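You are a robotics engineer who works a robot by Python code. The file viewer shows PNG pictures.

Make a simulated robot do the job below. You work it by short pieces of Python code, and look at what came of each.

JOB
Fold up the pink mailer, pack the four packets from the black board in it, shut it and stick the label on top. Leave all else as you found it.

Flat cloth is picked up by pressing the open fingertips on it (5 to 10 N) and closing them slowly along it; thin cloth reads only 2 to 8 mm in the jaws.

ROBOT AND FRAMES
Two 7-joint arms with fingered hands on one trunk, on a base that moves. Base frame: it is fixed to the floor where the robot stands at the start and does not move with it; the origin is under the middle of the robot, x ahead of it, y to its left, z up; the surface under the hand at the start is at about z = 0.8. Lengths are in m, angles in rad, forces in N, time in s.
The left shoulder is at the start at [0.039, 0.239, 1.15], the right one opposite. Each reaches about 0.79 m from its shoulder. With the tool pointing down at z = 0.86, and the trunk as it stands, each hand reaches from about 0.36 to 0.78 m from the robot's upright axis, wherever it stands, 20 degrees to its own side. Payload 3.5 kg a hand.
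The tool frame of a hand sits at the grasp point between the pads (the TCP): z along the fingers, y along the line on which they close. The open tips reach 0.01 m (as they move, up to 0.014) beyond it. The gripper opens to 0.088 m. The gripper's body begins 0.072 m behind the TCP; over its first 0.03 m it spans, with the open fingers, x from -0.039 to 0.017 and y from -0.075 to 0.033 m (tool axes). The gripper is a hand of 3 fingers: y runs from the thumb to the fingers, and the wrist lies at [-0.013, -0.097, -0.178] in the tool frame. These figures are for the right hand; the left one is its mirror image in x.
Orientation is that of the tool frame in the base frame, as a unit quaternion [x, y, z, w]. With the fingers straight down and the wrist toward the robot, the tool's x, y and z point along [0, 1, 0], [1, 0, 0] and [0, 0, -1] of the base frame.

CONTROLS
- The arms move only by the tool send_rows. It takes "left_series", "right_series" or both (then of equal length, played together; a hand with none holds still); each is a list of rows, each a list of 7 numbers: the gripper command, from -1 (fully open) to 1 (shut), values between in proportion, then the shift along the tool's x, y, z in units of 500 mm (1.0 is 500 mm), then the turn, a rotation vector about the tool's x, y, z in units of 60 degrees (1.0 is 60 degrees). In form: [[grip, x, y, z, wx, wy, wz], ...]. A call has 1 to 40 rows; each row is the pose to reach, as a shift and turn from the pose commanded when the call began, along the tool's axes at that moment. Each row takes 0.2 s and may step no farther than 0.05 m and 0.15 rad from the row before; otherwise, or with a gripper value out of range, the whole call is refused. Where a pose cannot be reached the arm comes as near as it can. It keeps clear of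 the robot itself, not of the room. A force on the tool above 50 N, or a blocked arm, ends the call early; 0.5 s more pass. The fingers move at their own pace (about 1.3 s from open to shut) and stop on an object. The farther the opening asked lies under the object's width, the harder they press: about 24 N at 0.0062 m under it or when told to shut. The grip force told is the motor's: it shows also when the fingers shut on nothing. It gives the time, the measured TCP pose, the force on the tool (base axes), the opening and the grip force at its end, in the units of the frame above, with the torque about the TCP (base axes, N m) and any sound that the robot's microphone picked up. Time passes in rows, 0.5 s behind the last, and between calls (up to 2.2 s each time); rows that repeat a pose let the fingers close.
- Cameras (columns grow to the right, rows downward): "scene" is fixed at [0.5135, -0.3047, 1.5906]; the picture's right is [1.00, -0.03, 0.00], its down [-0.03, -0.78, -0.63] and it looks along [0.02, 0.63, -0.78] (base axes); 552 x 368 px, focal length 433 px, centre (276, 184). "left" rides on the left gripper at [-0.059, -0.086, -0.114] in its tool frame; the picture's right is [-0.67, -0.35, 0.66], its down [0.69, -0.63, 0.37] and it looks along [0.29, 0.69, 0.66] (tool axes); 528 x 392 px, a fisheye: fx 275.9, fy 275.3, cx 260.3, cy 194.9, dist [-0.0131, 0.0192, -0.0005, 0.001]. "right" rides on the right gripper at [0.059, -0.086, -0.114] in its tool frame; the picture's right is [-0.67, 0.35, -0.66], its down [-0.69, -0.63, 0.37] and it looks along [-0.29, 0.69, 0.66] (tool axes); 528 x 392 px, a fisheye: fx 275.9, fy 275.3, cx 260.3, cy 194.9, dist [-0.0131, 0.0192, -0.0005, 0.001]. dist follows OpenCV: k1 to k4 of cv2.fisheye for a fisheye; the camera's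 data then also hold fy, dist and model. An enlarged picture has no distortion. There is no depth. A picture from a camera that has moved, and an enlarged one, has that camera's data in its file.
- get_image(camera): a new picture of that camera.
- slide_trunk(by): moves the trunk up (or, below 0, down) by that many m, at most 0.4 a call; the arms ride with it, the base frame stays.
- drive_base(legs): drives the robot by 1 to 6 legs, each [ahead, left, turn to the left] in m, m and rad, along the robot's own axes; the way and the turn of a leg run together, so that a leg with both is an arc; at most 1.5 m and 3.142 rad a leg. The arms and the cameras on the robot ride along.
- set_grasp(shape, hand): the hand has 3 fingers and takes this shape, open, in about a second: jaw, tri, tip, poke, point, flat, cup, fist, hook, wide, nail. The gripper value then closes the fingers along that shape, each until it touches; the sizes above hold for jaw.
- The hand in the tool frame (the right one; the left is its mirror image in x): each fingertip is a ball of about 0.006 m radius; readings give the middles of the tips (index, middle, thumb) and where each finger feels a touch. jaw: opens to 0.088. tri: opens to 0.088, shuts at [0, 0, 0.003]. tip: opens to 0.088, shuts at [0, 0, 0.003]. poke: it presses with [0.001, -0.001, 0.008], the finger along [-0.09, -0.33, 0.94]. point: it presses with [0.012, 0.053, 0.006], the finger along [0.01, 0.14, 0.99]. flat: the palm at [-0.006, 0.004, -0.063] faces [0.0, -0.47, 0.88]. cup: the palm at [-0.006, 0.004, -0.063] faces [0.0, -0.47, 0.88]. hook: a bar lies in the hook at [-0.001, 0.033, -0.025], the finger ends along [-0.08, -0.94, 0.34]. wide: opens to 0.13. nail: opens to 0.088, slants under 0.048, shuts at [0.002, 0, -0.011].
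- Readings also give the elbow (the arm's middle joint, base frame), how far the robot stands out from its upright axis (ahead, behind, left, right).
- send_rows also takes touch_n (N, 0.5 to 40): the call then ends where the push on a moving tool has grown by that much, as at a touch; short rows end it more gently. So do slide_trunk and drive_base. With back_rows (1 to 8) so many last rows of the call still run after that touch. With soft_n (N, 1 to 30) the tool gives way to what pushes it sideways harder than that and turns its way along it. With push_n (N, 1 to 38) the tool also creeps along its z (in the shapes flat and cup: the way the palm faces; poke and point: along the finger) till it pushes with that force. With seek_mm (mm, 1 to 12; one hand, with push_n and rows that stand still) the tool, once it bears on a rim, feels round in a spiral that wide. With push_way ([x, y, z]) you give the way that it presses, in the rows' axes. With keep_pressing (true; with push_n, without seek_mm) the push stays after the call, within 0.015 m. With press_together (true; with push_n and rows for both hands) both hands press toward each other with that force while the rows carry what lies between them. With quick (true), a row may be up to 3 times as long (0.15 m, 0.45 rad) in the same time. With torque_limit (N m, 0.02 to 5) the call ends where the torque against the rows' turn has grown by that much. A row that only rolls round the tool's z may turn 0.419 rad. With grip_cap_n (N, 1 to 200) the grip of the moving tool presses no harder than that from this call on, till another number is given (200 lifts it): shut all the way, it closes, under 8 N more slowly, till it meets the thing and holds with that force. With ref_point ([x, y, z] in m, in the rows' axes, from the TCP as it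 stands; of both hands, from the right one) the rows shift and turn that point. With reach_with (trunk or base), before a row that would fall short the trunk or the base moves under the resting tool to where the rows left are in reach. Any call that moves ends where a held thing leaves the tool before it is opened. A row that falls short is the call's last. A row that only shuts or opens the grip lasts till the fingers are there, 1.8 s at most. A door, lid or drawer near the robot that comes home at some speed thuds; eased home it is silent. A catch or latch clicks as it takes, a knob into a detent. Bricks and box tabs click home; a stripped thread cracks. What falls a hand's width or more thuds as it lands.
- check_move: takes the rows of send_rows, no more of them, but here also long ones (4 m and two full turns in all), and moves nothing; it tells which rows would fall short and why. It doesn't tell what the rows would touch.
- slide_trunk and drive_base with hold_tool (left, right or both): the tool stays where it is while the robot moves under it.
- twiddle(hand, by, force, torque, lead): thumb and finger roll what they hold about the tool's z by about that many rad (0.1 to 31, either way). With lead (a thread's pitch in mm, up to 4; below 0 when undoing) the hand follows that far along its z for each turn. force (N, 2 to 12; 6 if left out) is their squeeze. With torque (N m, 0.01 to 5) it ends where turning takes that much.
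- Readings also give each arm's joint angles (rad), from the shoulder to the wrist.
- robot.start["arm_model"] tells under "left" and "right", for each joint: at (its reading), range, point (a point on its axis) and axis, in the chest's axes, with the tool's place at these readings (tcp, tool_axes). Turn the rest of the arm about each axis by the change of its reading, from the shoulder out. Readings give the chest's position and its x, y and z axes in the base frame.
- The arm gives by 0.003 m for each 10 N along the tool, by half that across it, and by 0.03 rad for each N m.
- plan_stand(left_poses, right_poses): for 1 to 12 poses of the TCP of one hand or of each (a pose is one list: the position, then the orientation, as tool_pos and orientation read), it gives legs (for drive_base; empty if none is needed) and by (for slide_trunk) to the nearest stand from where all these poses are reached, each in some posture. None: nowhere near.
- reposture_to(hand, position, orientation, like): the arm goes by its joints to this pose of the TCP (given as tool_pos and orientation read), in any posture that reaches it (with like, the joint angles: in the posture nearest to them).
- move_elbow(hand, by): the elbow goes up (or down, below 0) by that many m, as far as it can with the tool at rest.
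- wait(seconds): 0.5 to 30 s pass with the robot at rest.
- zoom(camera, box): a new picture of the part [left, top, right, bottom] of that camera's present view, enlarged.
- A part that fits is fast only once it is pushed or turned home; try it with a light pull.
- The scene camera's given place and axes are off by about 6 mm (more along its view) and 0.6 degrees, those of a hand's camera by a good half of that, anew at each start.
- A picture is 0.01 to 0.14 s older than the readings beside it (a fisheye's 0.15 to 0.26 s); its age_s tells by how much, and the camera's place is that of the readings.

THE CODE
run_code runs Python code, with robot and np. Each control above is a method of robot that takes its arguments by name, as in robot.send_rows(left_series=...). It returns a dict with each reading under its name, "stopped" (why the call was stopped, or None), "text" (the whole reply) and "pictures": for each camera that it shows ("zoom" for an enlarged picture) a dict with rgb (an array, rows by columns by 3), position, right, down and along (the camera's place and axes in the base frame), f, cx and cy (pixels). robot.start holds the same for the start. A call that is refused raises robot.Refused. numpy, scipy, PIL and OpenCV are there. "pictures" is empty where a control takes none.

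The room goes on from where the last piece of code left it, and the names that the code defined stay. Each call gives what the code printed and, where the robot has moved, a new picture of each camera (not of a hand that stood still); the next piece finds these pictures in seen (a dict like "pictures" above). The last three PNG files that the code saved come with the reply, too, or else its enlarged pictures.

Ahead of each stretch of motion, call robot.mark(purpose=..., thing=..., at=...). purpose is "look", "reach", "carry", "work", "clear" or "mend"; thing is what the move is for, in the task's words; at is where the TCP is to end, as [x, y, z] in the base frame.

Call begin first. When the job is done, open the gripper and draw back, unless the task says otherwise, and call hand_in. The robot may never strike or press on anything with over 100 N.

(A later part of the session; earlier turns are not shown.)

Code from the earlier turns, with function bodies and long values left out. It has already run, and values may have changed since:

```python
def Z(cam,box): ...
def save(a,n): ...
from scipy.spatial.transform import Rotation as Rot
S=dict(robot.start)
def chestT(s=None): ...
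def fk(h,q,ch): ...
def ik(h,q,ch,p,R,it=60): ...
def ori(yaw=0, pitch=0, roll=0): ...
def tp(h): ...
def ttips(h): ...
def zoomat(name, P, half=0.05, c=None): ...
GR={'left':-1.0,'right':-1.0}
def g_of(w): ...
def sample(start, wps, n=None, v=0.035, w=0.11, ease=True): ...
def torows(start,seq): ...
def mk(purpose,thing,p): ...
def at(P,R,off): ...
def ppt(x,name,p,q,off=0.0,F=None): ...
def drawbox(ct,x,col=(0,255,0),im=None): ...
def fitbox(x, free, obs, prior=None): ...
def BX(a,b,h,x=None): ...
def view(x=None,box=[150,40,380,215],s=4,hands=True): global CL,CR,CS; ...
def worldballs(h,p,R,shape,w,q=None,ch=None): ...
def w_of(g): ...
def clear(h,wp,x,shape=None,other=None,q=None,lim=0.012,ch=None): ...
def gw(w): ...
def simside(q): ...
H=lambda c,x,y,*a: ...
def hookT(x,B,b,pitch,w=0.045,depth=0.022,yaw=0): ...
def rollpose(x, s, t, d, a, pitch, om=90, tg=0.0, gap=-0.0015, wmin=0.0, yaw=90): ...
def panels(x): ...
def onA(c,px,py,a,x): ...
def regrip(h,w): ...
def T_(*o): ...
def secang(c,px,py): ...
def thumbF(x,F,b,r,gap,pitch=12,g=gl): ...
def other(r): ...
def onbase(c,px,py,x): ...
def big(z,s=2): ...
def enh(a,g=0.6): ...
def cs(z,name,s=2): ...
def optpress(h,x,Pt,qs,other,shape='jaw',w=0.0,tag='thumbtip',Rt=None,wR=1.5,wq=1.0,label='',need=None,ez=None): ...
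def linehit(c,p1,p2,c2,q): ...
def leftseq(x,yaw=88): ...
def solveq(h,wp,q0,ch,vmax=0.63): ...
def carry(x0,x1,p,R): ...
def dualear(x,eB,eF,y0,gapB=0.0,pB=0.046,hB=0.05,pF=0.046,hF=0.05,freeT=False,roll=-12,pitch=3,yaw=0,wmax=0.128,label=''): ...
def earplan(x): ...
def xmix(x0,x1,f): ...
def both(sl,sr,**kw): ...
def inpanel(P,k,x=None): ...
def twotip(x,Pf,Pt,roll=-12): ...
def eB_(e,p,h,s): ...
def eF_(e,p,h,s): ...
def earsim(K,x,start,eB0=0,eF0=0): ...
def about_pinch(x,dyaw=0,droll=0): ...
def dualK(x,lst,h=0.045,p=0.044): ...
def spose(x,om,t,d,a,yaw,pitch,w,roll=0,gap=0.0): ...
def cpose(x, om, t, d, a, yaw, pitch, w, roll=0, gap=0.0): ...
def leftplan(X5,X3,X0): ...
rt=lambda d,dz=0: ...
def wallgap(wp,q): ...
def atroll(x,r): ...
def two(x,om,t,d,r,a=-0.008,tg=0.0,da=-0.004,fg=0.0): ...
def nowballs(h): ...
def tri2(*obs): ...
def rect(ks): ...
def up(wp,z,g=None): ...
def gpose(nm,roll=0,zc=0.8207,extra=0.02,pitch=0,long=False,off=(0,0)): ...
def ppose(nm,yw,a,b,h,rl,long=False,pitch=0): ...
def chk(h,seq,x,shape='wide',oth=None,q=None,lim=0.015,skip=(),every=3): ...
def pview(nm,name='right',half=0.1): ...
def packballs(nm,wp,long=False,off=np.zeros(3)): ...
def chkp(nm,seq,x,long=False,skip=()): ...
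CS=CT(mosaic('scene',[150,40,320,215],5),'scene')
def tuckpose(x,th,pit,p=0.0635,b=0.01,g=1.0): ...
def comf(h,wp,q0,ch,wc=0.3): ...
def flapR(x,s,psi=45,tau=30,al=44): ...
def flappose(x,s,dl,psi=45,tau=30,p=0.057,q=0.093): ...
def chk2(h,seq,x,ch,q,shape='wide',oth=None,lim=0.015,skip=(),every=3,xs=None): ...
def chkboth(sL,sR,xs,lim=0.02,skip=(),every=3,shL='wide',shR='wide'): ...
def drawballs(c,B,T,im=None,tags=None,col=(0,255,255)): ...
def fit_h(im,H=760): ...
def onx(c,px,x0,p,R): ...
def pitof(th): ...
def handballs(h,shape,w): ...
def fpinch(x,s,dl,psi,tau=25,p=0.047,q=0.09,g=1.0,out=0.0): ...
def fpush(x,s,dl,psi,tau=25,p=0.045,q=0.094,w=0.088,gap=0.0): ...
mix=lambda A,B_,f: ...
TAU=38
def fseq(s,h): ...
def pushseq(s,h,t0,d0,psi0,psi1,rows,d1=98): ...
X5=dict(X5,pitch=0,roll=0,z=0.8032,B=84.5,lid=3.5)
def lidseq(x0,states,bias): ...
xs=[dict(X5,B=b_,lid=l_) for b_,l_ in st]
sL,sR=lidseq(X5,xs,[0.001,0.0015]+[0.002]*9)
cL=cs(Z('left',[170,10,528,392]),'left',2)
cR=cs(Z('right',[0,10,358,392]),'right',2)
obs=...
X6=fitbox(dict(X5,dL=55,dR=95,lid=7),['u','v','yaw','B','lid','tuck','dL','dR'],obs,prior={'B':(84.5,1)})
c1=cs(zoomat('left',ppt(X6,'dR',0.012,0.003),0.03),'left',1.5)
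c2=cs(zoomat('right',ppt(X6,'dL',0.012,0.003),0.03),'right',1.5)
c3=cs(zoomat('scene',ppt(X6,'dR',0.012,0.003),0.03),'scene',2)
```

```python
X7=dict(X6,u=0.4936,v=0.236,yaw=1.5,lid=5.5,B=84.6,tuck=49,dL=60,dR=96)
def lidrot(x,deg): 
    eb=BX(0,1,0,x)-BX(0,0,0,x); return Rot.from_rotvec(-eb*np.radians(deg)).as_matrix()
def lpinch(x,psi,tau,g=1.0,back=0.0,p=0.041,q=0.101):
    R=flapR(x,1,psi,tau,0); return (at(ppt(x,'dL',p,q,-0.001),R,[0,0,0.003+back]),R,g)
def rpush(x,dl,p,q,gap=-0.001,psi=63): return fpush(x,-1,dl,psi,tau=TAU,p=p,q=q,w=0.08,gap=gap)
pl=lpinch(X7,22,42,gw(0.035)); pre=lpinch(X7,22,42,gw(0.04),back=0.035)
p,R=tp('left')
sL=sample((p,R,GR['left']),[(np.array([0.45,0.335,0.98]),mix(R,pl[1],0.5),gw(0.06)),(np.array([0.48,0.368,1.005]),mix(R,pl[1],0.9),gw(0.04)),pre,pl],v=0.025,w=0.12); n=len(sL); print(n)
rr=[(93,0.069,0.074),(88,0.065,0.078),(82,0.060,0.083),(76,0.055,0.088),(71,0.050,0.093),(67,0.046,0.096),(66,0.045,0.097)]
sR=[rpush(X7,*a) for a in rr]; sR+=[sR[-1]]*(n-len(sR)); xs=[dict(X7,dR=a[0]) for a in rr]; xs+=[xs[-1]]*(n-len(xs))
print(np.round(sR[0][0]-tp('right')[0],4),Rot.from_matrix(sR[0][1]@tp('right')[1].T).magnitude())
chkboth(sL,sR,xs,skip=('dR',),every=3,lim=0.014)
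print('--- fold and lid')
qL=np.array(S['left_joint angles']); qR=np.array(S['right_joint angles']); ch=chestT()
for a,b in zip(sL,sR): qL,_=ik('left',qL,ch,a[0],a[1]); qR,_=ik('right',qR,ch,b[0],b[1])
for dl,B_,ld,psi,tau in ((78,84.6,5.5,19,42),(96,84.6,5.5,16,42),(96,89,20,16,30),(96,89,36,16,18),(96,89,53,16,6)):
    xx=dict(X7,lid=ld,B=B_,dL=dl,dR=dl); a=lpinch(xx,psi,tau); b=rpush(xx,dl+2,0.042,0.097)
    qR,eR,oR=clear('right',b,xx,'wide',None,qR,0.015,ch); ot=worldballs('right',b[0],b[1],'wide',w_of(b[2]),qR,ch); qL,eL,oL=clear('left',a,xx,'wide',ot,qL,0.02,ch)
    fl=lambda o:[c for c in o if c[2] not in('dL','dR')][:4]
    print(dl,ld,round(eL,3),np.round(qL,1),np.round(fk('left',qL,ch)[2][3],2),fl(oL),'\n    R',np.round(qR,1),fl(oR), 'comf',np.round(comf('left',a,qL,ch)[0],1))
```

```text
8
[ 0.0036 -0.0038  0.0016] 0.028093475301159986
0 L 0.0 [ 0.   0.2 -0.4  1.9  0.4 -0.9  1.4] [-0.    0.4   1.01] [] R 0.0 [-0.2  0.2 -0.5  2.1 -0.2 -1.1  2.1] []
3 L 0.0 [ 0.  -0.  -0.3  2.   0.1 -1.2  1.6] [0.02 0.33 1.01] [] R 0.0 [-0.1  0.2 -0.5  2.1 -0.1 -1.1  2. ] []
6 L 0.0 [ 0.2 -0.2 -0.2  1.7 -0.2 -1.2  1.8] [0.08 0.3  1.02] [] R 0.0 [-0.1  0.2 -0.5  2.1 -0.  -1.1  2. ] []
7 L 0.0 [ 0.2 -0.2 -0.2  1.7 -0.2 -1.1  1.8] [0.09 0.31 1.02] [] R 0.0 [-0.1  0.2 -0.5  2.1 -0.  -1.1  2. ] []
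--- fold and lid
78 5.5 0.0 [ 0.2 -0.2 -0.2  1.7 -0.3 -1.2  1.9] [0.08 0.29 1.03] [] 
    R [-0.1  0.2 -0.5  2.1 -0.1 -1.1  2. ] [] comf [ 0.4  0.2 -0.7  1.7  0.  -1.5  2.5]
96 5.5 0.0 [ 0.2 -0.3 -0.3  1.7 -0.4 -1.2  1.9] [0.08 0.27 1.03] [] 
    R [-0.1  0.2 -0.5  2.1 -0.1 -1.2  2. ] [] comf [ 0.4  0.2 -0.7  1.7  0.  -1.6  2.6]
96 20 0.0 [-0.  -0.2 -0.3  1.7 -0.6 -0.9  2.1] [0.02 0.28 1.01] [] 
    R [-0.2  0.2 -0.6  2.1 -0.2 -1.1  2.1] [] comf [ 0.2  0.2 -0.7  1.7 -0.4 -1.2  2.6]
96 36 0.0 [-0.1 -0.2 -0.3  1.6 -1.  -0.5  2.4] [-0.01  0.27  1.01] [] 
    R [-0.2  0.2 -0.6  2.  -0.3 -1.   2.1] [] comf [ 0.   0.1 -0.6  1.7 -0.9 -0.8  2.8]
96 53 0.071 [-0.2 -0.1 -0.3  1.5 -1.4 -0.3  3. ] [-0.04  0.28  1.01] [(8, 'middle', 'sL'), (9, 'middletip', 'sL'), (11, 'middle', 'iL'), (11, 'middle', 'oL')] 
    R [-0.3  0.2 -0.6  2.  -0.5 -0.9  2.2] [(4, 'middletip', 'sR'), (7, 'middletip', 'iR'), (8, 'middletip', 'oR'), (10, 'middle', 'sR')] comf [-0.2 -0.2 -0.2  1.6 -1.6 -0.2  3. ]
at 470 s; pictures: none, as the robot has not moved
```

```python
def revR(x,s,psi,tau):
    R=flapR(x,s,psi,tau,0); return R@np.diag([-1,-1,1.0])
def rpinch(x,s,psi,tau,g=1.0,back=0.0,p=0.041,q=0.101):
    R=revR(x,s,psi,tau); return (at(ppt(x,'dL' if s>0 else 'dR',p,q,-0.001),R,[0,0,0.003+back]),R,g)
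for h,s,q0 in (('left',1,np.array([0.82,0.92,-0.74,1.62,1.92,-1.1,-0.29])),('right',-1,np.array([0.83,0.51,-0.98,1.44,1.42,-1.06,-0.02]))):
  for psi in (5,18):
    q=q0; print(h,psi)
    for dl,B_,ld,tau in ((60,84.6,5.5,50),(95,84.6,5.5,50),(95,89,28,32),(95,89,50,15)):
        xx=dict(X7,lid=ld,B=B_,dL=dl,dR=dl); a=rpinch(xx,s,psi+(8 if dl==60 else 0),tau); q,c_=comf(h,a,q,ch)
        o=clear(h,a,xx,'wide',None,q,0.015,ch)[2]
        print('  ',dl,ld,round(c_,1),np.round(q,1),np.round(fk(h,q,ch)[2][3],2),[c for c in o if c[2] not in('dL','dR')][:4])
print('normal left')
for psi in (12,20):
    q=np.array([0.4,0.3,-0.7,1.7,0,-1.5,2.5])
    for dl,B_,ld,tau in ((95,84.6,5.5,50),(95,89,28,34),(95,89,50,20),(95,89,50,28)):
        xx=dict(X7,lid=ld,B=B_,dL=dl,dR=dl); a=lpinch(xx,psi,tau); q,c_=comf('left',a,q,ch); o=clear('left',a,xx,'wide',None,q,0.015,ch)[2]
        print('  ',psi,tau,ld,round(c_,1),np.round(q,1),np.round(fk('left',q,ch)[2][3],2),[c for c in o if c[2] not in('dL','dR')][:4])
```

```text
left 5
   60 5.5 0.0 [ 0.8  0.5 -0.7  1.3  2.  -1.2 -1.7] [0.16 0.52 1.14] []
   95 5.5 0.0 [ 0.7  0.5 -0.7  1.4  1.7 -1.1 -1.4] [0.15 0.52 1.12] [(13, 'palm', 'tuck')]
   95 28 0.0 [ 0.4  0.5 -0.6  1.6  1.6 -0.8 -1.9] [0.06 0.5  1.07] [(2, 'palm', 'tuck'), (8, 'middle', 'tuck')]
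   95 50 1.6 [ 0.1  0.3 -0.3  1.5  1.9 -0.9 -2.6] [0.01 0.42 1.02] [(-4, 'palm', 'tuck'), (3, 'middle', 'tuck')]
left 18
   60 5.5 0.0 [ 0.8  0.5 -0.6  1.1  2.1 -1.5 -1.8] [0.19 0.5  1.14] []
   95 5.5 0.0 [ 0.7  0.5 -0.6  1.3  1.9 -1.3 -1.7] [0.17 0.5  1.13] []
   95 28 0.0 [ 0.4  0.5 -0.4  1.5  1.9 -1.2 -2.1] [0.08 0.49 1.06] [(6, 'palm', 'tuck'), (9, 'middle', 'tuck')]
   95 50 1.7 [ 0.2  0.3 -0.2  1.4  2.  -1.3 -2.6] [0.04 0.43 1.02] [(2, 'middle', 'tuck'), (3, 'palm', 'tuck')]
right 5
   60 5.5 0.0 [ 0.5  1.  -0.8  2.   1.  -0.7 -0.5] [ 0.36 -0.27  1.16] []
   95 5.5 0.0 [ 0.5  0.8 -0.8  2.   0.8 -1.  -0.2] [ 0.35 -0.24  1.12] [(13, 'palm', 'tuck')]
   95 28 0.0 [ 0.1  0.6 -0.8  2.1  0.1 -0.8 -0.3] [ 0.25 -0.25  1.06] [(2, 'palm', 'tuck'), (8, 'middle', 'tuck')]
   95 50 0.0 [ 0.   0.6 -0.9  1.9 -0.9 -0.6  0.2] [ 0.22 -0.25  1.04] [(-4, 'palm', 'tuck'), (3, 'middle', 'tuck')]
right 18
   60 5.5 0.0 [ 0.5  1.  -0.8  1.9  1.4 -0.7 -1. ] [ 0.36 -0.28  1.16] []
   95 5.5 0.0 [ 0.5  0.8 -0.7  1.9  1.1 -0.9 -0.7] [ 0.35 -0.25  1.12] []
   95 28 0.0 [ 0.1  0.7 -0.7  2.   0.6 -0.6 -0.9] [ 0.25 -0.26  1.06] [(6, 'palm', 'tuck'), (9, 'middle', 'tuck')]
   95 50 1.3 [-0.2  0.2 -0.4  1.9  1.3 -0.4 -2.4] [ 0.11 -0.19  1.01] [(2, 'middle', 'tuck'), (3, 'palm', 'tuck')]
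normal left
   12 50 5.5 4.6 [ 0.5  0.2 -0.7  1.6  0.2 -1.8  2.7] [0.14 0.4  1.05] []
   12 34 28 5.0 [ 0.2  0.2 -0.7  1.7 -0.3 -1.4  2.7] [0.05 0.38 1.01] []
   12 20 50 15.4 [-0.   0.1 -0.6  1.6 -0.9 -0.9  2.9] [-0.    0.35  1.  ] [(7, 'thumb', 'tuck')]
   12 28 50 8.4 [ 0.   0.1 -0.7  1.7 -0.6 -1.1  2.8] [0.01 0.36 1.01] [(-4, 'thumb', 'tuck'), (7, 'palm', 'tuck')]
   20 50 5.5 1.0 [ 0.5  0.2 -0.7  1.7  0.2 -1.7  2.5] [0.13 0.43 1.06] []
   20 34 28 1.2 [ 0.2  0.2 -0.7  1.8 -0.3 -1.2  2.5] [0.04 0.4  1.02] []
   20 20 50 8.0 [-0.   0.1 -0.6  1.6 -0.9 -0.7  2.8] [-0.02  0.36  1.01] [(10, 'thumb', 'tuck')]
   20 28 50 3.1 [ 0.   0.2 -0.6  1.7 -0.6 -0.9  2.6] [-0.    0.38  1.01] [(1, 'thumb', 'tuck'), (13, 'palm', 'tuck')]
at 470 s; pictures: none, as the robot has not moved
```

```python
WU=0.088
def tipsT(h,w):
    B,T=handballs(h,'wide',w*0.088/0.13); return B[T=='indextip'][-1,:3],B[T=='middletip'][-1,:3],B[T=='thumbtip'][-1,:3]
def corner(x,rho,pt=0.036,qt=0.098,pf=0.014,lift=0.0,out=0.0,w=WU):
    # right hand: thumb on the right dust flap, index on the tuck flap; rho: angle of tool z about the thumb-index line
    ix,md,tb=tipsT('right',w); D=np.linalg.norm(ix-tb); eb=BX(0,1,0,x)-BX(0,0,0,x); ea=BX(1,0,0,x)-BX(0,0,0,x)
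    Pt=ppt(x,'dR',pt,qt,-0.0078-out); Pf=ppt(x,'tuck',pf,0,-0.008); d=Pf-Pt; d-=eb*(d@eb); Pf=Pt+d+eb*np.sqrt(D*D-d@d)
    e=(Pf-Pt)/D; zt=np.array([np.sin(np.radians(rho)),0,-np.cos(np.radians(rho))]); zt=ea*zt[0]+[0,0,zt[2]]; zt=zt-eb*(zt@e)/(eb@e); zt/=np.linalg.norm(zt)
    et=(ix-tb)/D; z0=np.array([0,0,1.0]); z0-=et*(z0@et); z0/=np.linalg.norm(z0)
    R=np.c_[e,zt,np.cross(e,zt)]@np.c_[et,z0,np.cross(et,z0)].T
    return (at(Pt+[0,0,lift],R,tb),R,gw(w))
def lpush(x,dl,p,q,gap=-0.001,psi=72,tau=28,w=0.05): return fpush(x,1,dl,psi,tau=tau,p=p,q=q,w=w,gap=gap)
qR=np.array([0.6,0.7,-0.8,1.8,1.2,-1.0,0.2]); qL=np.array(S['left_joint angles'])
for dl,B_,ld,th,rho,lf in ((54,84.6,5.5,49,0,0.006),(96,84.6,5.5,49,0,0.005),(96,84.6,5.5,58,0,0),(96,89,25,60,15,0),(96,89,54,60,35,0)):
    xx=dict(X7,lid=ld,B=B_,dL=max(dl,60),dR=dl,tuck=th); b=corner(xx,rho,lift=lf); a=lpush(xx,xx['dL'],0.038,0.098)
    qR,eR,oR=clear('right',b,xx,'wide',None,qR,0.015,ch); ot=worldballs('right',b[0],b[1],'wide',w_of(b[2]),qR,ch); qL,eL,oL=clear('left',a,xx,'wide',ot,qL,0.015,ch)
    print(dl,ld,np.round(b[0],3),np.round(b[1][:,1],2),np.round(b[1][:,2],2),round(eR,3),np.round(qR,1),np.round(fk('right',qR,ch)[2][3],2),oR[:6],'\n     L',np.round(qL,1),[c for c in oL if c[2]!='dL' or 'thumb' in c[1]][:4])
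```

```text
54 5.5 [0.56  0.148 1.011] [0.22 0.82 0.53] [-0.01  0.54 -0.84] 0.0 [ 0.5  0.8 -0.6  1.6  2.  -0.7 -0.7] [ 0.36 -0.24  1.13] [(-1, 'thumbtip', 'dR'), (2, 'thumb', 'dR'), (4, 'indextip', 'tuck'), (10, 'index', 'tuck'), (11, 'middletip', 'tuck'), (14, 'middletip', 'lid')] 
     L [ 0.5  0.7 -0.8  1.5  1.7 -0.4  0.6] []
96 5.5 [0.554 0.169 1.009] [0.34 0.78 0.52] [-0.01  0.56 -0.83] 0.0 [ 0.5  0.8 -0.7  1.6  1.9 -0.6 -0.5] [ 0.36 -0.24  1.13] [(-1, 'thumbtip', 'dR'), (3, 'indextip', 'tuck'), (3, 'thumb', 'dR'), (9, 'middletip', 'tuck'), (10, 'index', 'tuck'), (12, 'middletip', 'lid')] 
     L [ 0.5  0.7 -0.8  1.5  1.4 -0.3  0.8] []
96 5.5 [0.552 0.17  1.004] [0.32 0.8  0.51] [-0.01  0.54 -0.84] 0.0 [ 0.5  0.8 -0.7  1.6  1.9 -0.6 -0.5] [ 0.36 -0.23  1.13] [(-1, 'indextip', 'tuck'), (-1, 'thumbtip', 'dR'), (3, 'thumb', 'dR'), (4, 'middletip', 'tuck'), (6, 'middletip', 'lid'), (7, 'index', 'tuck')] 
     L [ 0.5  0.7 -0.8  1.5  1.4 -0.3  0.8] []
96 25 [0.498 0.169 0.985] [0.08 0.8  0.6 ] [ 0.2   0.57 -0.79] 0.0 [ 0.3  0.8 -0.7  1.8  1.7 -0.4 -0.8] [ 0.32 -0.26  1.1 ] [(-1, 'indextip', 'tuck'), (-1, 'thumbtip', 'dR'), (2, 'middletip', 'tuck'), (3, 'thumb', 'dR'), (4, 'middletip', 'lid'), (7, 'index', 'tuck')] 
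     L [ 0.4  0.7 -0.9  1.6  1.4 -0.2  0.8] []
96 54 [0.456 0.168 0.939] [-0.22  0.79  0.57] [ 0.45  0.6  -0.66] 0.0 [ 0.1  0.6 -0.6  1.8  1.8 -0.4 -1.6] [ 0.24 -0.25  1.05] [(-1, 'indextip', 'tuck'), (-1, 'thumbtip', 'dR'), (1, 'middletip', 'tuck'), (3, 'middletip', 'lid'), (3, 'thumb', 'dR'), (7, 'index', 'tuck')] 
     L [ 0.3  0.7 -0.8  1.6  1.8 -0.2  0.3] [(5, 'middletip', 'sL'), (9, 'middle', 'sL'), (9, 'middletip', 'iL'), (9, 'middletip', 'oL')]
at 470 s; pictures: none, as the robot has not moved
```

```python
for WU,rhos in ((0.105,(0,0,0,15,35)),(0.105,(15,15,15,28,45))):
  qR=np.array([0.6,0.7,-0.8,1.8,1.2,-1.0,0.2]); qL=np.array(S['left_joint angles'])
  for (dl,B_,ld,th,lf),rho in zip(((54,84.6,5.5,49,0.006),(96,84.6,5.5,49,0.005),(96,84.6,5.5,58,0),(96,89,25,60,0),(96,89,54,60,0)),rhos):
    xx=dict(X7,lid=ld,B=B_,dL=max(dl,60),dR=dl,tuck=th); b=corner(xx,rho,lift=lf,w=WU); a=lpush(xx,xx['dL'],0.036,0.1,psi=62,tau=32,w=0.05)
    qR,eR,oR=clear('right',b,xx,'wide',None,qR,0.012,ch); ot=worldballs('right',b[0],b[1],'wide',w_of(b[2]),qR,ch); qL,eL,oL=clear('left',a,xx,'wide',ot,qL,0.015,ch)
    print(dl,ld,np.round(b[1][:,2],2),round(eR,3),np.round(qR,1),np.round(fk('right',qR,ch)[2][3],2),oR[:6],'\n     L',np.round(qL,1),[c for c in oL if c[2]!='dL' or 'thumb' in c[1]][:4])
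```

```text
54 5.5 [-0.01  0.45 -0.89] 0.0 [ 0.6  0.8 -0.7  1.6  1.9 -0.8 -0.6] [ 0.37 -0.23  1.14] [(-1, 'thumbtip', 'dR'), (0, 'thumb', 'dR'), (4, 'indextip', 'tuck'), (10, 'index', 'tuck'), (11, 'middletip', 'tuck')] 
     L [ 0.4  0.5 -0.5  1.6  0.9 -0.6  1.2] []
96 5.5 [-0.01  0.46 -0.89] 0.0 [ 0.6  0.8 -0.7  1.6  1.7 -0.6 -0.4] [ 0.38 -0.22  1.14] [(-1, 'thumb', 'dR'), (-1, 'thumbtip', 'dR'), (0, 'thumb', 'tuck'), (3, 'indextip', 'tuck'), (9, 'index', 'tuck'), (10, 'middletip', 'tuck')] 
     L [ 0.3  0.4 -0.5  1.7  0.8 -0.7  1.2] []
96 5.5 [-0.01  0.45 -0.89] 0.0 [ 0.6  0.8 -0.8  1.6  1.7 -0.7 -0.4] [ 0.38 -0.22  1.14] [(-1, 'indextip', 'tuck'), (-1, 'thumb', 'dR'), (-1, 'thumbtip', 'dR'), (0, 'thumb', 'tuck'), (4, 'middletip', 'tuck'), (6, 'index', 'tuck')] 
     L [ 0.3  0.4 -0.5  1.7  0.8 -0.7  1.2] []
96 25 [ 0.22  0.48 -0.85] 0.0 [ 0.4  0.8 -0.8  1.8  1.4 -0.5 -0.5] [ 0.34 -0.24  1.11] [(-1, 'indextip', 'tuck'), (-1, 'thumb', 'dR'), (-1, 'thumbtip', 'dR'), (1, 'thumb', 'tuck'), (3, 'middletip', 'tuck'), (5, 'middletip', 'lid')] 
     L [ 0.2  0.5 -0.5  1.8  0.8 -0.6  1.2] []
96 54 [ 0.49  0.51 -0.71] 0.0 [ 0.3  0.7 -0.8  1.8  1.  -0.2 -0.8] [ 0.29 -0.25  1.08] [(-1, 'indextip', 'tuck'), (-1, 'thumb', 'dR'), (-1, 'thumbtip', 'dR'), (1, 'middletip', 'tuck'), (2, 'thumb', 'tuck'), (3, 'middletip', 'lid')] 
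     L [ 0.1  0.5 -0.6  1.7  0.8 -0.4  1.1] [(8, 'thumb', 'tuck'), (9, 'middletip', 'sL'), (12, 'middletip', 'iL'), (12, 'middletip', 'oL')]
54 5.5 [ 0.23  0.41 -0.88] 0.0 [ 0.5  0.8 -0.7  1.7  1.4 -0.6 -0.3] [ 0.36 -0.24  1.13] [(-2, 'thumb', 'dR'), (-2, 'thumbtip', 'dR'), (4, 'indextip', 'tuck'), (8, 'index', 'tuck')] 
     L [ 0.4  0.5 -0.5  1.6  0.9 -0.6  1.2] []
96 5.5 [ 0.23  0.4  -0.89] 0.0 [ 0.5  0.7 -0.7  1.8  1.1 -0.6 -0. ] [ 0.36 -0.22  1.11] [(-5, 'thumb', 'tuck'), (-1, 'thumb', 'dR'), (-1, 'thumbtip', 'dR'), (3, 'indextip', 'tuck'), (4, 'palm', 'tuck'), (7, 'index', 'tuck')] 
     L [ 0.3  0.4 -0.5  1.7  0.8 -0.7  1.2] []
96 5.5 [ 0.23  0.39 -0.89] 0.0 [ 0.5  0.7 -0.7  1.8  1.1 -0.6 -0. ] [ 0.36 -0.22  1.11] [(-6, 'thumb', 'tuck'), (-1, 'indextip', 'tuck'), (-1, 'thumb', 'dR'), (-1, 'thumbtip', 'dR'), (5, 'index', 'tuck'), (7, 'middletip', 'tuck')] 
     L [ 0.3  0.4 -0.5  1.7  0.8 -0.7  1.2] []
96 25 [ 0.41  0.45 -0.79] 0.0 [ 0.3  0.7 -0.7  1.9  0.8 -0.5 -0.2] [ 0.31 -0.24  1.08] [(-1, 'indextip', 'tuck'), (-1, 'thumb', 'dR'), (-1, 'thumb', 'tuck'), (-1, 'thumbtip', 'dR'), (5, 'middletip', 'tuck'), (6, 'index', 'tuck')] 
     L [ 0.2  0.5 -0.5  1.8  0.8 -0.6  1.2] []
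96 54 [ 0.61  0.49 -0.62] 0.0 [ 0.2  0.6 -0.8  1.9  0.5 -0.1 -0.5] [ 0.26 -0.25  1.06] [(-1, 'indextip', 'tuck'), (-1, 'thumb', 'dR'), (-1, 'thumbtip', 'dR'), (1, 'thumb', 'tuck'), (3, 'middletip', 'tuck'), (5, 'middletip', 'lid')] 
     L [ 0.1  0.5 -0.6  1.7  0.8 -0.4  1.1] [(8, 'thumb', 'tuck'), (9, 'middletip', 'sL'), (12, 'middletip', 'iL'), (12, 'middletip', 'oL')]
at 470 s; pictures: none, as the robot has not moved
```

```python
WU=0.088
X8=dict(X7,dR=54,dL=60)
S0=corner(X8,-5,lift=0.007,out=0.005,w=WU); L0=lpush(X8,60,0.041,0.1,gap=0.004,psi=60,tau=33,w=0.05)
pR,RR=tp('right'); pL,RL=tp('left')
r1=rpush(X7,84,0.067,0.076); r2=rpush(X7,66,0.066,0.082)
wr=[r2,(np.array([0.475,0.075,0.985]),mix(RR,S0[1],0.35),gw(0.085)),(np.array([0.515,0.075,1.015]),mix(RR,S0[1],0.72),gw(WU)),(S0[0]+[-0.003,-0.03,0.012],S0[1],gw(WU)),S0]
sR=[r1]+sample(r1,wr,v=0.03,w=0.135); n=len(sR); print(n)
wl=[(np.array([0.455,0.345,0.96]),mix(RL,L0[1],0.4),gw(0.065)),(np.array([0.475,0.38,0.972]),L0[1],gw(0.05)),(L0[0]+[-0.005,0.018,0],L0[1],gw(0.05)),L0]
sL=[(pL,RL,GR['left'])]*(n-9)+sample((pL,RL,GR['left']),wl,n=9)
xs=[dict(X7,dR=d) for d in (84,75,66,58)]+[X8]*(n-4)
chkboth(sL,sR,xs,every=3,lim=0.013)
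print(robot.check_move(left_series=torows(tp('left'),sL),right_series=torows(tp('right'),sR))['text'])
```

```text
17
0 L 0.0 [ 0.1  0.3 -0.4  1.9  0.5 -0.9  1.4] [0.   0.41 1.01] [] R 0.0 [-0.2  0.2 -0.5  2.1 -0.2 -1.1  2.1] [(-2, 'indextip', 'dR'), (5, 'index', 'dR'), (6, 'middletip', 'dR')]
1 L 0.0 [ 0.1  0.3 -0.4  1.9  0.5 -0.9  1.4] [0.   0.41 1.01] [] R 0.0 [-0.2  0.3 -0.5  2.1 -0.1 -1.1  2.1] [(2, 'indextip', 'dR'), (8, 'index', 'dR'), (8, 'middletip', 'dR')]
2 L 0.0 [ 0.1  0.3 -0.4  1.9  0.5 -0.9  1.4] [0.   0.41 1.01] [] R 0.0 [-0.1  0.4 -0.5  2.1 -0.1 -1.   2. ] [(2, 'indextip', 'dR'), (8, 'index', 'dR'), (8, 'middletip', 'dR')]
3 L 0.0 [ 0.1  0.3 -0.4  1.9  0.5 -0.9  1.4] [0.   0.41 1.01] [] R 0.0 [-0.1  0.5 -0.5  2.1 -0.  -0.9  2. ] [(-4, 'indextip', 'dR'), (2, 'index', 'dR'), (4, 'middletip', 'dR')]
4 L 0.0 [ 0.1  0.3 -0.4  1.9  0.5 -0.9  1.4] [0.   0.41 1.01] [] R 0.0 [-0.1  0.6 -0.5  2.2 -0.  -0.8  1.9] [(-3, 'indextip', 'dR'), (4, 'middletip', 'dR'), (6, 'index', 'dR')]
5 L 0.0 [ 0.1  0.3 -0.4  1.9  0.5 -0.9  1.4] [0.   0.41 1.01] [] R 0.0 [-0.1  0.7 -0.5  2.2 -0.  -0.6  1.9] [(6, 'indextip', 'dR'), (7, 'middletip', 'dR')]
6 L 0.0 [ 0.1  0.3 -0.4  1.9  0.5 -0.9  1.4] [0.   0.41 1.01] [] R 0.0 [-0.1  0.9 -0.6  2.1 -0.  -0.5  1.8] [(13, 'middletip', 'dR')]
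9 L 0.0 [ 0.1  0.4 -0.4  1.9  0.6 -0.8  1.3] [0.   0.44 1.02] [] R 0.0 [ 0.2  1.1 -0.7  2.  -0.  -0.1  1.6] []
11 L 0.0 [ 0.2  0.5 -0.4  1.8  0.8 -0.7  1.3] [0.01 0.48 1.04] [(6, 'indextip', 'dL'), (9, 'index', 'dL'), (12, 'middletip', 'dL')] R 0.0 [ 0.4  1.2 -0.9  1.9 -0.1  0.1  1.5] []
12 L 0.0 [ 0.2  0.5 -0.5  1.7  0.9 -0.7  1.2] [0.02 0.5  1.05] [(6, 'indextip', 'dL'), (12, 'index', 'dL')] R 0.0 [ 0.6  1.2 -1.1  1.8 -0.2  0.3  1.5] [(9, 'indextip', 'tuck')]
13 L 0.0 [ 0.3  0.6 -0.5  1.7  0.9 -0.6  1.2] [0.03 0.5  1.06] [(9, 'indextip', 'dL')] R 0.0 [ 0.7  1.2 -1.2  1.7 -0.3  0.4  1.5] [(4, 'indextip', 'tuck'), (10, 'middletip', 'tuck'), (11, 'index', 'tuck')]
14 L 0.0 [ 0.3  0.5 -0.5  1.6  0.9 -0.6  1.2] [0.05 0.5  1.06] [] R 0.0 [ 0.8  1.1 -1.2  1.6 -0.3  0.5  1.4] [(9, 'indextip', 'tuck')]
15 L 0.0 [ 0.3  0.5 -0.5  1.6  0.9 -0.6  1.2] [0.06 0.49 1.06] [(9, 'indextip', 'dL')] R 0.0 [ 0.9  1.1 -1.3  1.5 -0.4  0.5  1.4] [(7, 'indextip', 'tuck')]
16 L 0.0 [ 0.3  0.5 -0.5  1.6  0.9 -0.7  1.2] [0.06 0.49 1.06] [(4, 'indextip', 'dL'), (7, 'middletip', 'dL'), (9, 'index', 'dL')] R 0.0 [ 0.9  1.  -1.3  1.5 -0.4  0.5  1.4] [(4, 'indextip', 'tuck'), (4, 'thumbtip', 'dR'), (8, 'thumb', 'dR')]
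every row is in reach
left fingertips at the last pose, as now bent (base frame): [[0.409, 0.529, 0.979], [0.404, 0.536, 0.968], [0.345, 0.462, 0.976]]
right fingertips at the last pose, as now bent (base frame): [[0.483, 0.349, 1.033], [0.496, 0.353, 1.032], [0.495, 0.271, 0.986]]
at 470 s; pictures: scene
```

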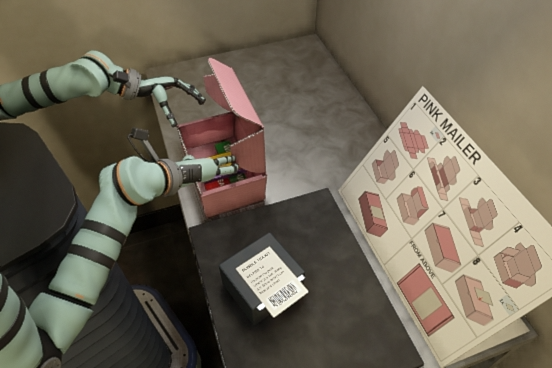

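```python
wr=[r2,(np.array([0.47,0.07,0.985]),mix(RR,ori(25,8,10),0.6),gw(0.085)),(np.array([0.50,0.06,1.02]),ori(35,12,5),gw(WU)),(np.array([0.545,0.085,1.035]),mix(ori(35,12,5),S0[1],0.7),gw(WU)),(S0[0]+[-0.001,-0.025,0.014],S0[1],gw(WU)),S0]
sR=[r1]+sample(r1,wr,v=0.03,w=0.14); n=len(sR); print(n)
wl=[(np.array([0.447,0.35,0.96]),mix(RL,L0[1],0.4),gw(0.06)),(np.array([0.47,0.388,0.972]),L0[1],gw(0.05)),(L0[0]+[-0.005,0.02,0],L0[1],gw(0.05)),L0]
sL=[(pL,RL,GR['left'])]*(n-9)+sample((pL,RL,GR['left']),wl,n=9)
xs=[dict(X7,dR=d) for d in (84,75,66,58)]+[X8]*(n-4)
chkboth(sL,sR,xs,every=2,lim=0.013)
```

```text
19
0 L 0.0 [ 0.1  0.3 -0.4  1.9  0.5 -0.9  1.4] [0.   0.41 1.01] [] R 0.0 [-0.2  0.2 -0.5  2.1 -0.2 -1.1  2.1] [(-2, 'indextip', 'dR'), (5, 'index', 'dR'), (6, 'middletip', 'dR')]
1 L 0.0 [ 0.1  0.3 -0.4  1.9  0.5 -0.9  1.4] [0.   0.41 1.01] [] R 0.0 [-0.2  0.3 -0.5  2.1 -0.1 -1.1  2.1] [(2, 'indextip', 'dR'), (8, 'index', 'dR'), (8, 'middletip', 'dR')]
2 L 0.0 [ 0.1  0.3 -0.4  1.9  0.5 -0.9  1.4] [0.   0.41 1.01] [] R 0.0 [-0.1  0.3 -0.5  2.1 -0.  -1.1  2. ] [(2, 'indextip', 'dR'), (8, 'index', 'dR'), (10, 'middletip', 'dR')]
3 L 0.0 [ 0.1  0.3 -0.4  1.9  0.5 -0.9  1.4] [0.   0.41 1.01] [] R 0.0 [-0.1  0.4 -0.5  2.2  0.1 -1.2  1.9] [(-2, 'indextip', 'dR'), (4, 'index', 'dR'), (7, 'middletip', 'dR')]
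4 L 0.0 [ 0.1  0.3 -0.4  1.9  0.5 -0.9  1.4] [0.   0.41 1.01] [] R 0.0 [-0.1  0.5 -0.5  2.2  0.2 -1.2  1.8] [(-1, 'indextip', 'dR'), (6, 'index', 'dR'), (9, 'middletip', 'dR')]
5 L 0.0 [ 0.1  0.3 -0.4  1.9  0.5 -0.9  1.4] [0.   0.41 1.01] [] R 0.0 [-0.   0.6 -0.5  2.3  0.3 -1.2  1.7] [(4, 'indextip', 'dR'), (13, 'index', 'dR')]
6 L 0.0 [ 0.1  0.3 -0.4  1.9  0.5 -0.9  1.4] [0.   0.41 1.01] [] R 0.0 [ 0.   0.7 -0.5  2.3  0.4 -1.3  1.7] [(11, 'indextip', 'dR')]
8 L 0.0 [ 0.1  0.3 -0.4  1.9  0.5 -0.9  1.4] [0.   0.41 1.01] [] R 0.0 [ 0.2  0.9 -0.6  2.3  0.6 -1.3  1.5] []
10 L 0.0 [ 0.1  0.3 -0.4  1.9  0.5 -0.9  1.4] [0.   0.42 1.02] [] R 0.0 [ 0.3  1.  -0.6  2.3  0.7 -1.2  1.3] []
12 L 0.0 [ 0.1  0.4 -0.4  1.8  0.7 -0.8  1.3] [-0.    0.46  1.03] [] R 0.0 [ 0.4  1.1 -0.7  2.1  0.9 -0.8  0.9] []
14 L 0.0 [ 0.2  0.6 -0.5  1.7  0.9 -0.6  1.2] [0.02 0.5  1.06] [] R 0.0 [ 0.7  1.3 -1.1  1.9  1.5 -0.3  0.1] []
16 L 0.0 [ 0.3  0.5 -0.5  1.6  0.9 -0.6  1.2] [0.05 0.5  1.06] [] R 0.0 [ 0.6  1.  -0.8  1.6  2.3 -0.6 -0.8] []
17 L 0.0 [ 0.3  0.5 -0.5  1.6  0.9 -0.6  1.2] [0.06 0.49 1.06] [(10, 'indextip', 'dL')] R 0.0 [ 0.6  0.9 -0.8  1.5  2.4 -0.8 -0.9] [(9, 'indextip', 'tuck')]
18 L 0.0 [ 0.3  0.5 -0.5  1.6  0.9 -0.7  1.2] [0.06 0.49 1.06] [(4, 'indextip', 'dL'), (7, 'middletip', 'dL'), (9, 'index', 'dL')] R 0.0 [ 0.6  0.9 -0.8  1.5  2.4 -0.7 -0.9] [(4, 'indextip', 'tuck'), (4, 'thumbtip', 'dR'), (8, 'thumb', 'dR')]
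at 470 s; pictures: none, as the robot has not moved
```

```python
wr=[r2,(np.array([0.47,0.07,0.985]),mix(RR,ori(25,8,10),0.6),gw(0.085)),(np.array([0.50,0.055,1.015]),ori(35,10,5),gw(WU)),(np.array([0.55,0.07,1.03]),ori(62,16,0),gw(WU)),(S0[0]+[-0.001,-0.025,0.014],S0[1],gw(WU)),S0]
sR=[r1]+sample(r1,wr,v=0.03,w=0.14); n=len(sR); print(n)
sL=[(pL,RL,GR['left'])]*(n-9)+sample((pL,RL,GR['left']),wl,n=9)
xs=[dict(X7,dR=d) for d in (84,75,66,58)]+[X8]*(n-4)
chkboth(sL,sR,xs,every=1,lim=0.013,skip=('dR',))
print(robot.check_move(left_series=torows(tp('left'),sL),right_series=torows(tp('right'),sR))['text'])
```

```text
20
0 L 0.0 [ 0.1  0.3 -0.4  1.9  0.5 -0.9  1.4] [0.   0.41 1.01] [] R 0.0 [-0.2  0.2 -0.5  2.1 -0.2 -1.1  2.1] []
1 L 0.0 [ 0.1  0.3 -0.4  1.9  0.5 -0.9  1.4] [0.   0.41 1.01] [] R 0.0 [-0.2  0.3 -0.5  2.1 -0.1 -1.1  2.1] []
2 L 0.0 [ 0.1  0.3 -0.4  1.9  0.5 -0.9  1.4] [0.   0.41 1.01] [] R 0.0 [-0.1  0.3 -0.5  2.1 -0.  -1.1  2. ] []
3 L 0.0 [ 0.1  0.3 -0.4  1.9  0.5 -0.9  1.4] [0.   0.41 1.01] [] R 0.0 [-0.1  0.4 -0.5  2.2  0.1 -1.2  1.9] []
4 L 0.0 [ 0.1  0.3 -0.4  1.9  0.5 -0.9  1.4] [0.   0.41 1.01] [] R 0.0 [-0.1  0.5 -0.5  2.2  0.2 -1.2  1.8] []
5 L 0.0 [ 0.1  0.3 -0.4  1.9  0.5 -0.9  1.4] [0.   0.41 1.01] [] R 0.0 [-0.   0.6 -0.5  2.3  0.3 -1.2  1.7] []
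6 L 0.0 [ 0.1  0.3 -0.4  1.9  0.5 -0.9  1.4] [0.   0.41 1.01] [] R 0.0 [ 0.   0.7 -0.5  2.3  0.4 -1.3  1.7] []
7 L 0.0 [ 0.1  0.3 -0.4  1.9  0.5 -0.9  1.4] [0.   0.41 1.01] [] R 0.0 [ 0.1  0.8 -0.5  2.3  0.5 -1.3  1.6] []
8 L 0.0 [ 0.1  0.3 -0.4  1.9  0.5 -0.9  1.4] [0.   0.41 1.01] [] R 0.0 [ 0.2  0.9 -0.6  2.3  0.6 -1.3  1.5] []
9 L 0.0 [ 0.1  0.3 -0.4  1.9  0.5 -0.9  1.4] [0.   0.41 1.01] [] R 0.0 [ 0.2  0.9 -0.6  2.3  0.7 -1.2  1.4] []
10 L 0.0 [ 0.1  0.3 -0.4  1.9  0.5 -0.9  1.4] [0.   0.41 1.01] [] R 0.0 [ 0.3  1.  -0.6  2.3  0.8 -1.2  1.3] []
11 L 0.0 [ 0.1  0.3 -0.4  1.9  0.5 -0.9  1.4] [0.   0.42 1.02] [] R 0.0 [ 0.4  1.1 -0.6  2.2  0.8 -1.1  1.1] []
12 L 0.0 [ 0.1  0.4 -0.4  1.9  0.6 -0.8  1.3] [-0.    0.44  1.02] [] R 0.0 [ 0.4  1.1 -0.7  2.1  0.9 -0.9  0.9] []
13 L 0.0 [ 0.1  0.4 -0.4  1.8  0.7 -0.8  1.3] [-0.    0.46  1.03] [] R 0.0 [ 0.5  1.2 -0.7  2.1  1.  -0.8  0.7] []
14 L 0.0 [ 0.2  0.5 -0.4  1.8  0.8 -0.7  1.3] [0.01 0.48 1.04] [] R 0.0 [ 0.6  1.2 -0.8  2.   1.2 -0.6  0.4] []
15 L 0.0 [ 0.2  0.6 -0.5  1.7  0.9 -0.6  1.2] [0.02 0.5  1.06] [] R 0.0 [ 0.7  1.2 -0.9  1.9  1.5 -0.4 -0. ] []
16 L 0.0 [ 0.3  0.6 -0.5  1.7  0.9 -0.6  1.2] [0.03 0.51 1.06] [] R 0.0 [ 0.6  1.1 -0.9  1.8  2.  -0.5 -0.5] [(11, 'indextip', 'tuck')]
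17 L 0.0 [ 0.3  0.5 -0.5  1.6  0.9 -0.6  1.2] [0.05 0.5  1.06] [] R 0.0 [ 0.6  1.  -0.8  1.6  2.3 -0.7 -0.8] [(13, 'indextip', 'tuck')]
18 L 0.0 [ 0.3  0.5 -0.5  1.6  0.9 -0.6  1.2] [0.06 0.49 1.06] [(10, 'indextip', 'dL')] R 0.0 [ 0.6  0.9 -0.7  1.5  2.4 -0.8 -0.9] [(9, 'indextip', 'tuck')]
19 L 0.0 [ 0.3  0.5 -0.5  1.6  0.9 -0.7  1.2] [0.06 0.49 1.06] [(4, 'indextip', 'dL'), (7, 'middletip', 'dL'), (9, 'index', 'dL')] R 0.0 [ 0.6  0.9 -0.8  1.5  2.3 -0.8 -0.9] [(4, 'indextip', 'tuck'), (11, 'index', 'tuck'), (11, 'middletip', 'tuck')]
every row is in reach
left fingertips at the last pose, as now bent (base frame): [[0.409, 0.529, 0.979], [0.404, 0.536, 0.968], [0.345, 0.462, 0.976]]
right fingertips at the last pose, as now bent (base frame): [[0.483, 0.349, 1.033], [0.496, 0.353, 1.032], [0.495, 0.271, 0.986]]
at 470 s; pictures: scene
```

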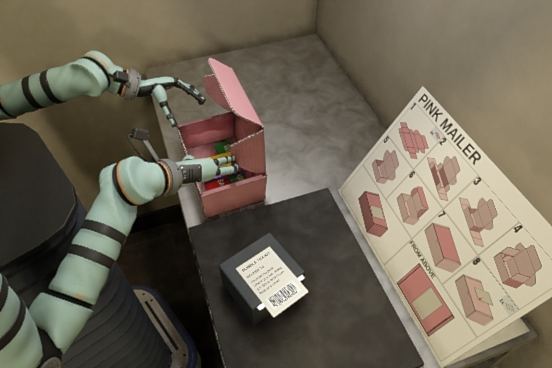

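```python
mk('mend','mailer dust flaps',S0[0])
r=both(sL[:18],sR[:18])
view(X8,box=[150,20,380,235])
```

```text
left p [0.4971 0.3816 0.9774] y [0.852 0.523 0.001] z [ 0.439 -0.715 -0.544] F [-0.6  0.8  0.8] w 0.0505 gf 0.0 elb [0.048 0.504 1.061] q [ 0.31  0.54 -0.47  1.66  0.92 -0.64  1.2 ]
right p [0.56   0.1107 1.0276] y [0.227 0.845 0.485] z [-0.053  0.508 -0.86 ] F [-0.2 -0.5  0.2] w 0.086 gf 0.1 elb [ 0.368 -0.275  1.175] q [ 0.56  0.99 -0.73  1.64  2.26 -0.7  -0.76]
t 474.0 stopped None chest z 1.3056
[] [[-0.0068, 0.0471, 0.006], None, None] [[0.0078, 0.044, 0.0066], None, None]
at 474 s; pictures: scene, right, left, a.png, b.png
```

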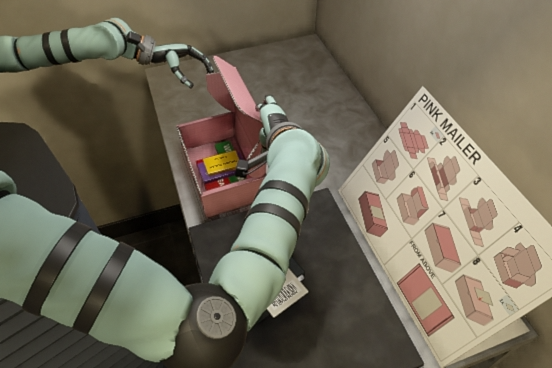

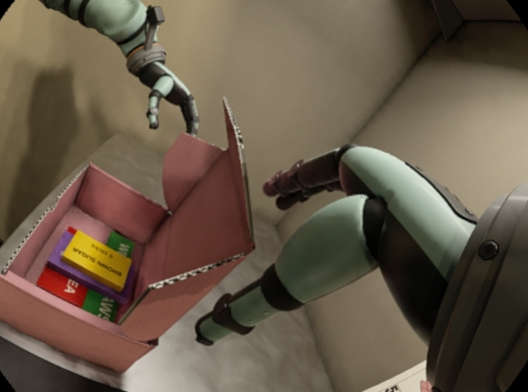

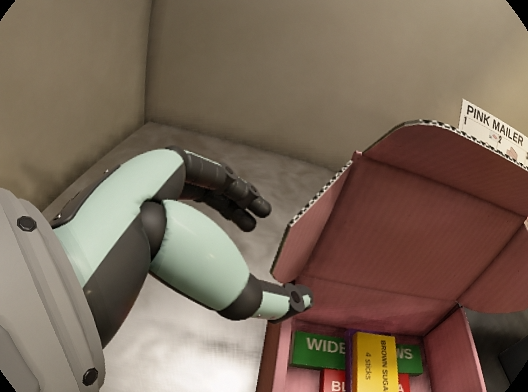

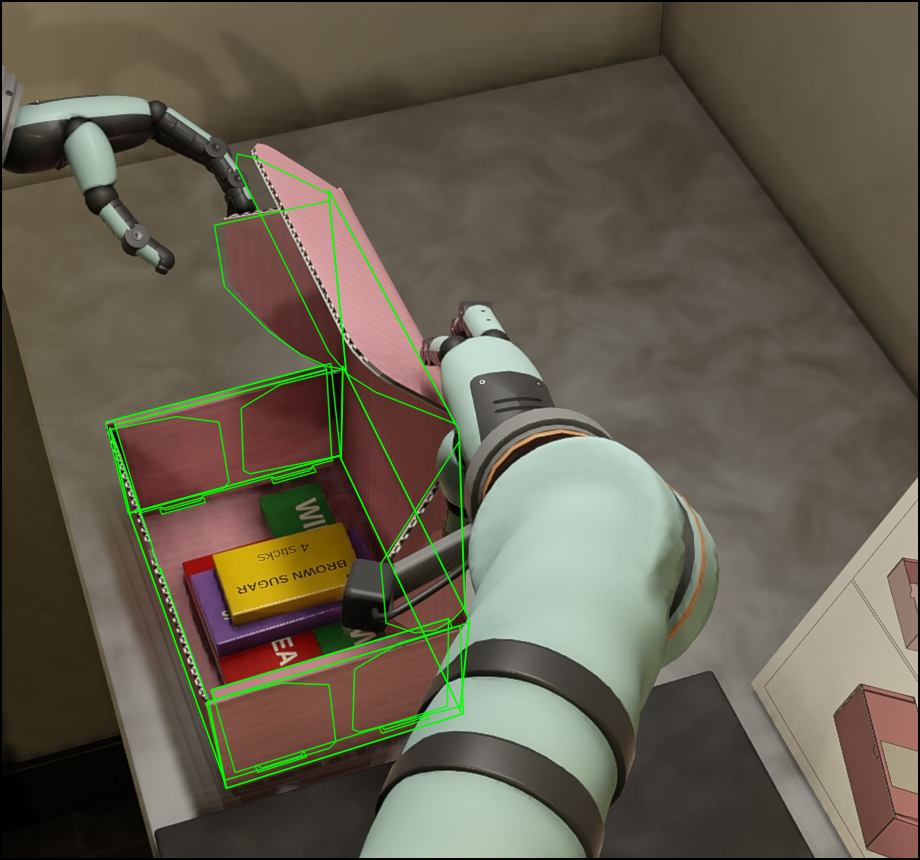

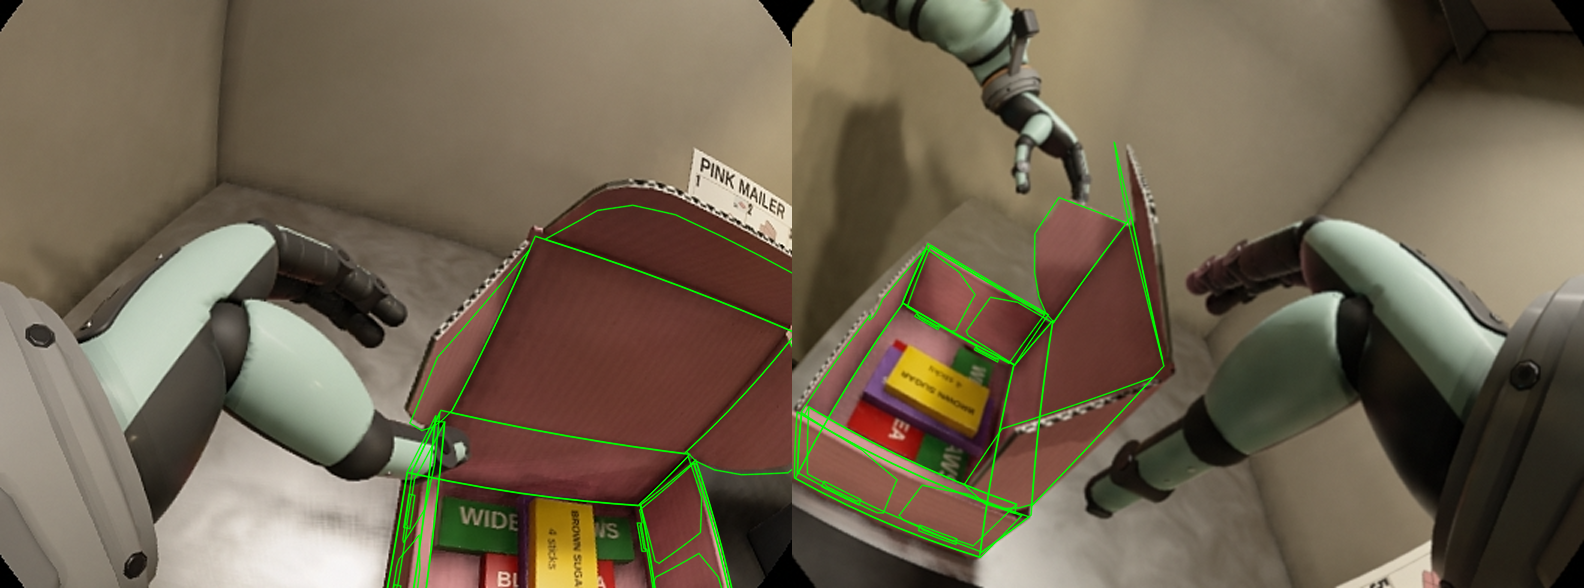

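```python
X8=dict(X8,lid=3.5,tuck=48,dL=58,dR=54,B=84.5)
fr=[0,0.15,0.38,0.62,0.84,1.0]
xs=[dict(X8,dL=58+(97-58)*f,dR=54+(97-54)*f) for f in fr]
sR=[corner(x_,-5,pt=0.040-0.004*f,lift=0.005,out=0.003 if f==0 else 0,w=WU) for x_,f in zip(xs,fr)]
sL=[lpush(x_,x_['dL'],0.040-0.004*f,0.1,gap=0.002 if f==0 else -0.001,psi=60,tau=33,w=0.05) for x_,f in zip(xs,fr)]
hl=lambda h,w_:((tp(h)[0]+w_[0])/2+[0,0,0.002],mix(tp(h)[1],w_[1],0.5),w_[2])
sR=[hl('right',sR[0])]+sR; sL=[hl('left',sL[0])]+sL; xs=[xs[0]]+xs
chkboth(sL,sR,xs,every=2,lim=0.006,skip=('dR','dL'))
mk('work','mailer dust flaps',sR[-1][0])
r=both(sL,sR)
print(inpanel(np.array(ttips('left')),'dL',xs[-1]),inpanel(np.array(ttips('right')),'dR',xs[-1])[2],inpanel(np.array(ttips('right')),'tuck',xs[-1])[:2])
view(xs[-1],box=[150,20,380,235])
```

```text
0 L 0.0 [ 0.3  0.5 -0.5  1.6  0.9 -0.7  1.2] [0.06 0.5  1.06] [] R 0.0 [ 0.6  0.9 -0.7  1.6  2.3 -0.7 -0.8] []
1 L 0.0 [ 0.3  0.5 -0.5  1.6  0.9 -0.7  1.2] [0.07 0.49 1.06] [] R 0.0 [ 0.6  0.9 -0.7  1.5  2.3 -0.7 -0.8] [(3, 'indextip', 'tuck')]
2 L 0.0 [ 0.3  0.4 -0.5  1.6  0.8 -0.7  1.2] [0.06 0.48 1.05] [] R 0.0 [ 0.6  0.9 -0.8  1.5  2.2 -0.6 -0.7] [(3, 'indextip', 'tuck')]
3 L 0.0 [ 0.3  0.4 -0.5  1.7  0.8 -0.7  1.3] [0.06 0.48 1.05] [] R 0.0 [ 0.6  0.9 -0.8  1.6  2.2 -0.6 -0.7] [(3, 'indextip', 'tuck')]
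4 L 0.0 [ 0.3  0.4 -0.5  1.7  0.8 -0.7  1.3] [0.06 0.47 1.05] [] R 0.0 [ 0.6  0.9 -0.8  1.6  2.2 -0.5 -0.7] [(3, 'indextip', 'tuck')]
5 L 0.0 [ 0.3  0.4 -0.5  1.7  0.8 -0.7  1.3] [0.06 0.47 1.04] [] R 0.0 [ 0.6  0.9 -0.8  1.6  2.2 -0.5 -0.7] [(3, 'indextip', 'tuck')]
6 L 0.0 [ 0.3  0.4 -0.5  1.7  0.8 -0.7  1.3] [0.06 0.47 1.04] [] R 0.0 [ 0.6  0.9 -0.8  1.6  2.1 -0.5 -0.7] [(3, 'indextip', 'tuck')]
left p [0.5086 0.3306 0.9765] y [ 0.852  0.523 -0.   ] z [ 0.437 -0.713 -0.548] F [-0.2  1.9  0.6] w 0.0497 gf 0.1 elb [0.058 0.463 1.042] q [ 0.3   0.38 -0.46  1.68  0.75 -0.72  1.28]
right p [0.5606 0.1699 1.0085] y [0.362 0.782 0.508] z [-0.087  0.571 -0.816] F [ 0.2 -2.1 -0.3] w 0.0861 gf 0.1 elb [ 0.378 -0.239  1.151] q [ 0.62  0.85 -0.82  1.57  2.14 -0.53 -0.65]
t 475.9 stopped None chest z 1.3055
[] [[-0.0085, 0.0335, 0.0088], None, None] [None, None, [0.0005, -0.0464, 0.0027]]
[[ 0.0323  0.097  -0.0065]
 [ 0.0361  0.0863 -0.013 ]
 [ 0.0924  0.0917  0.015 ]] [ 0.0343  0.1008 -0.0076] [[ 0.0142 -0.0279 -0.0116]
 [ 0.0023 -0.0299 -0.0173]]
at 476 s; pictures: scene, right, left, a.png, b.png
```

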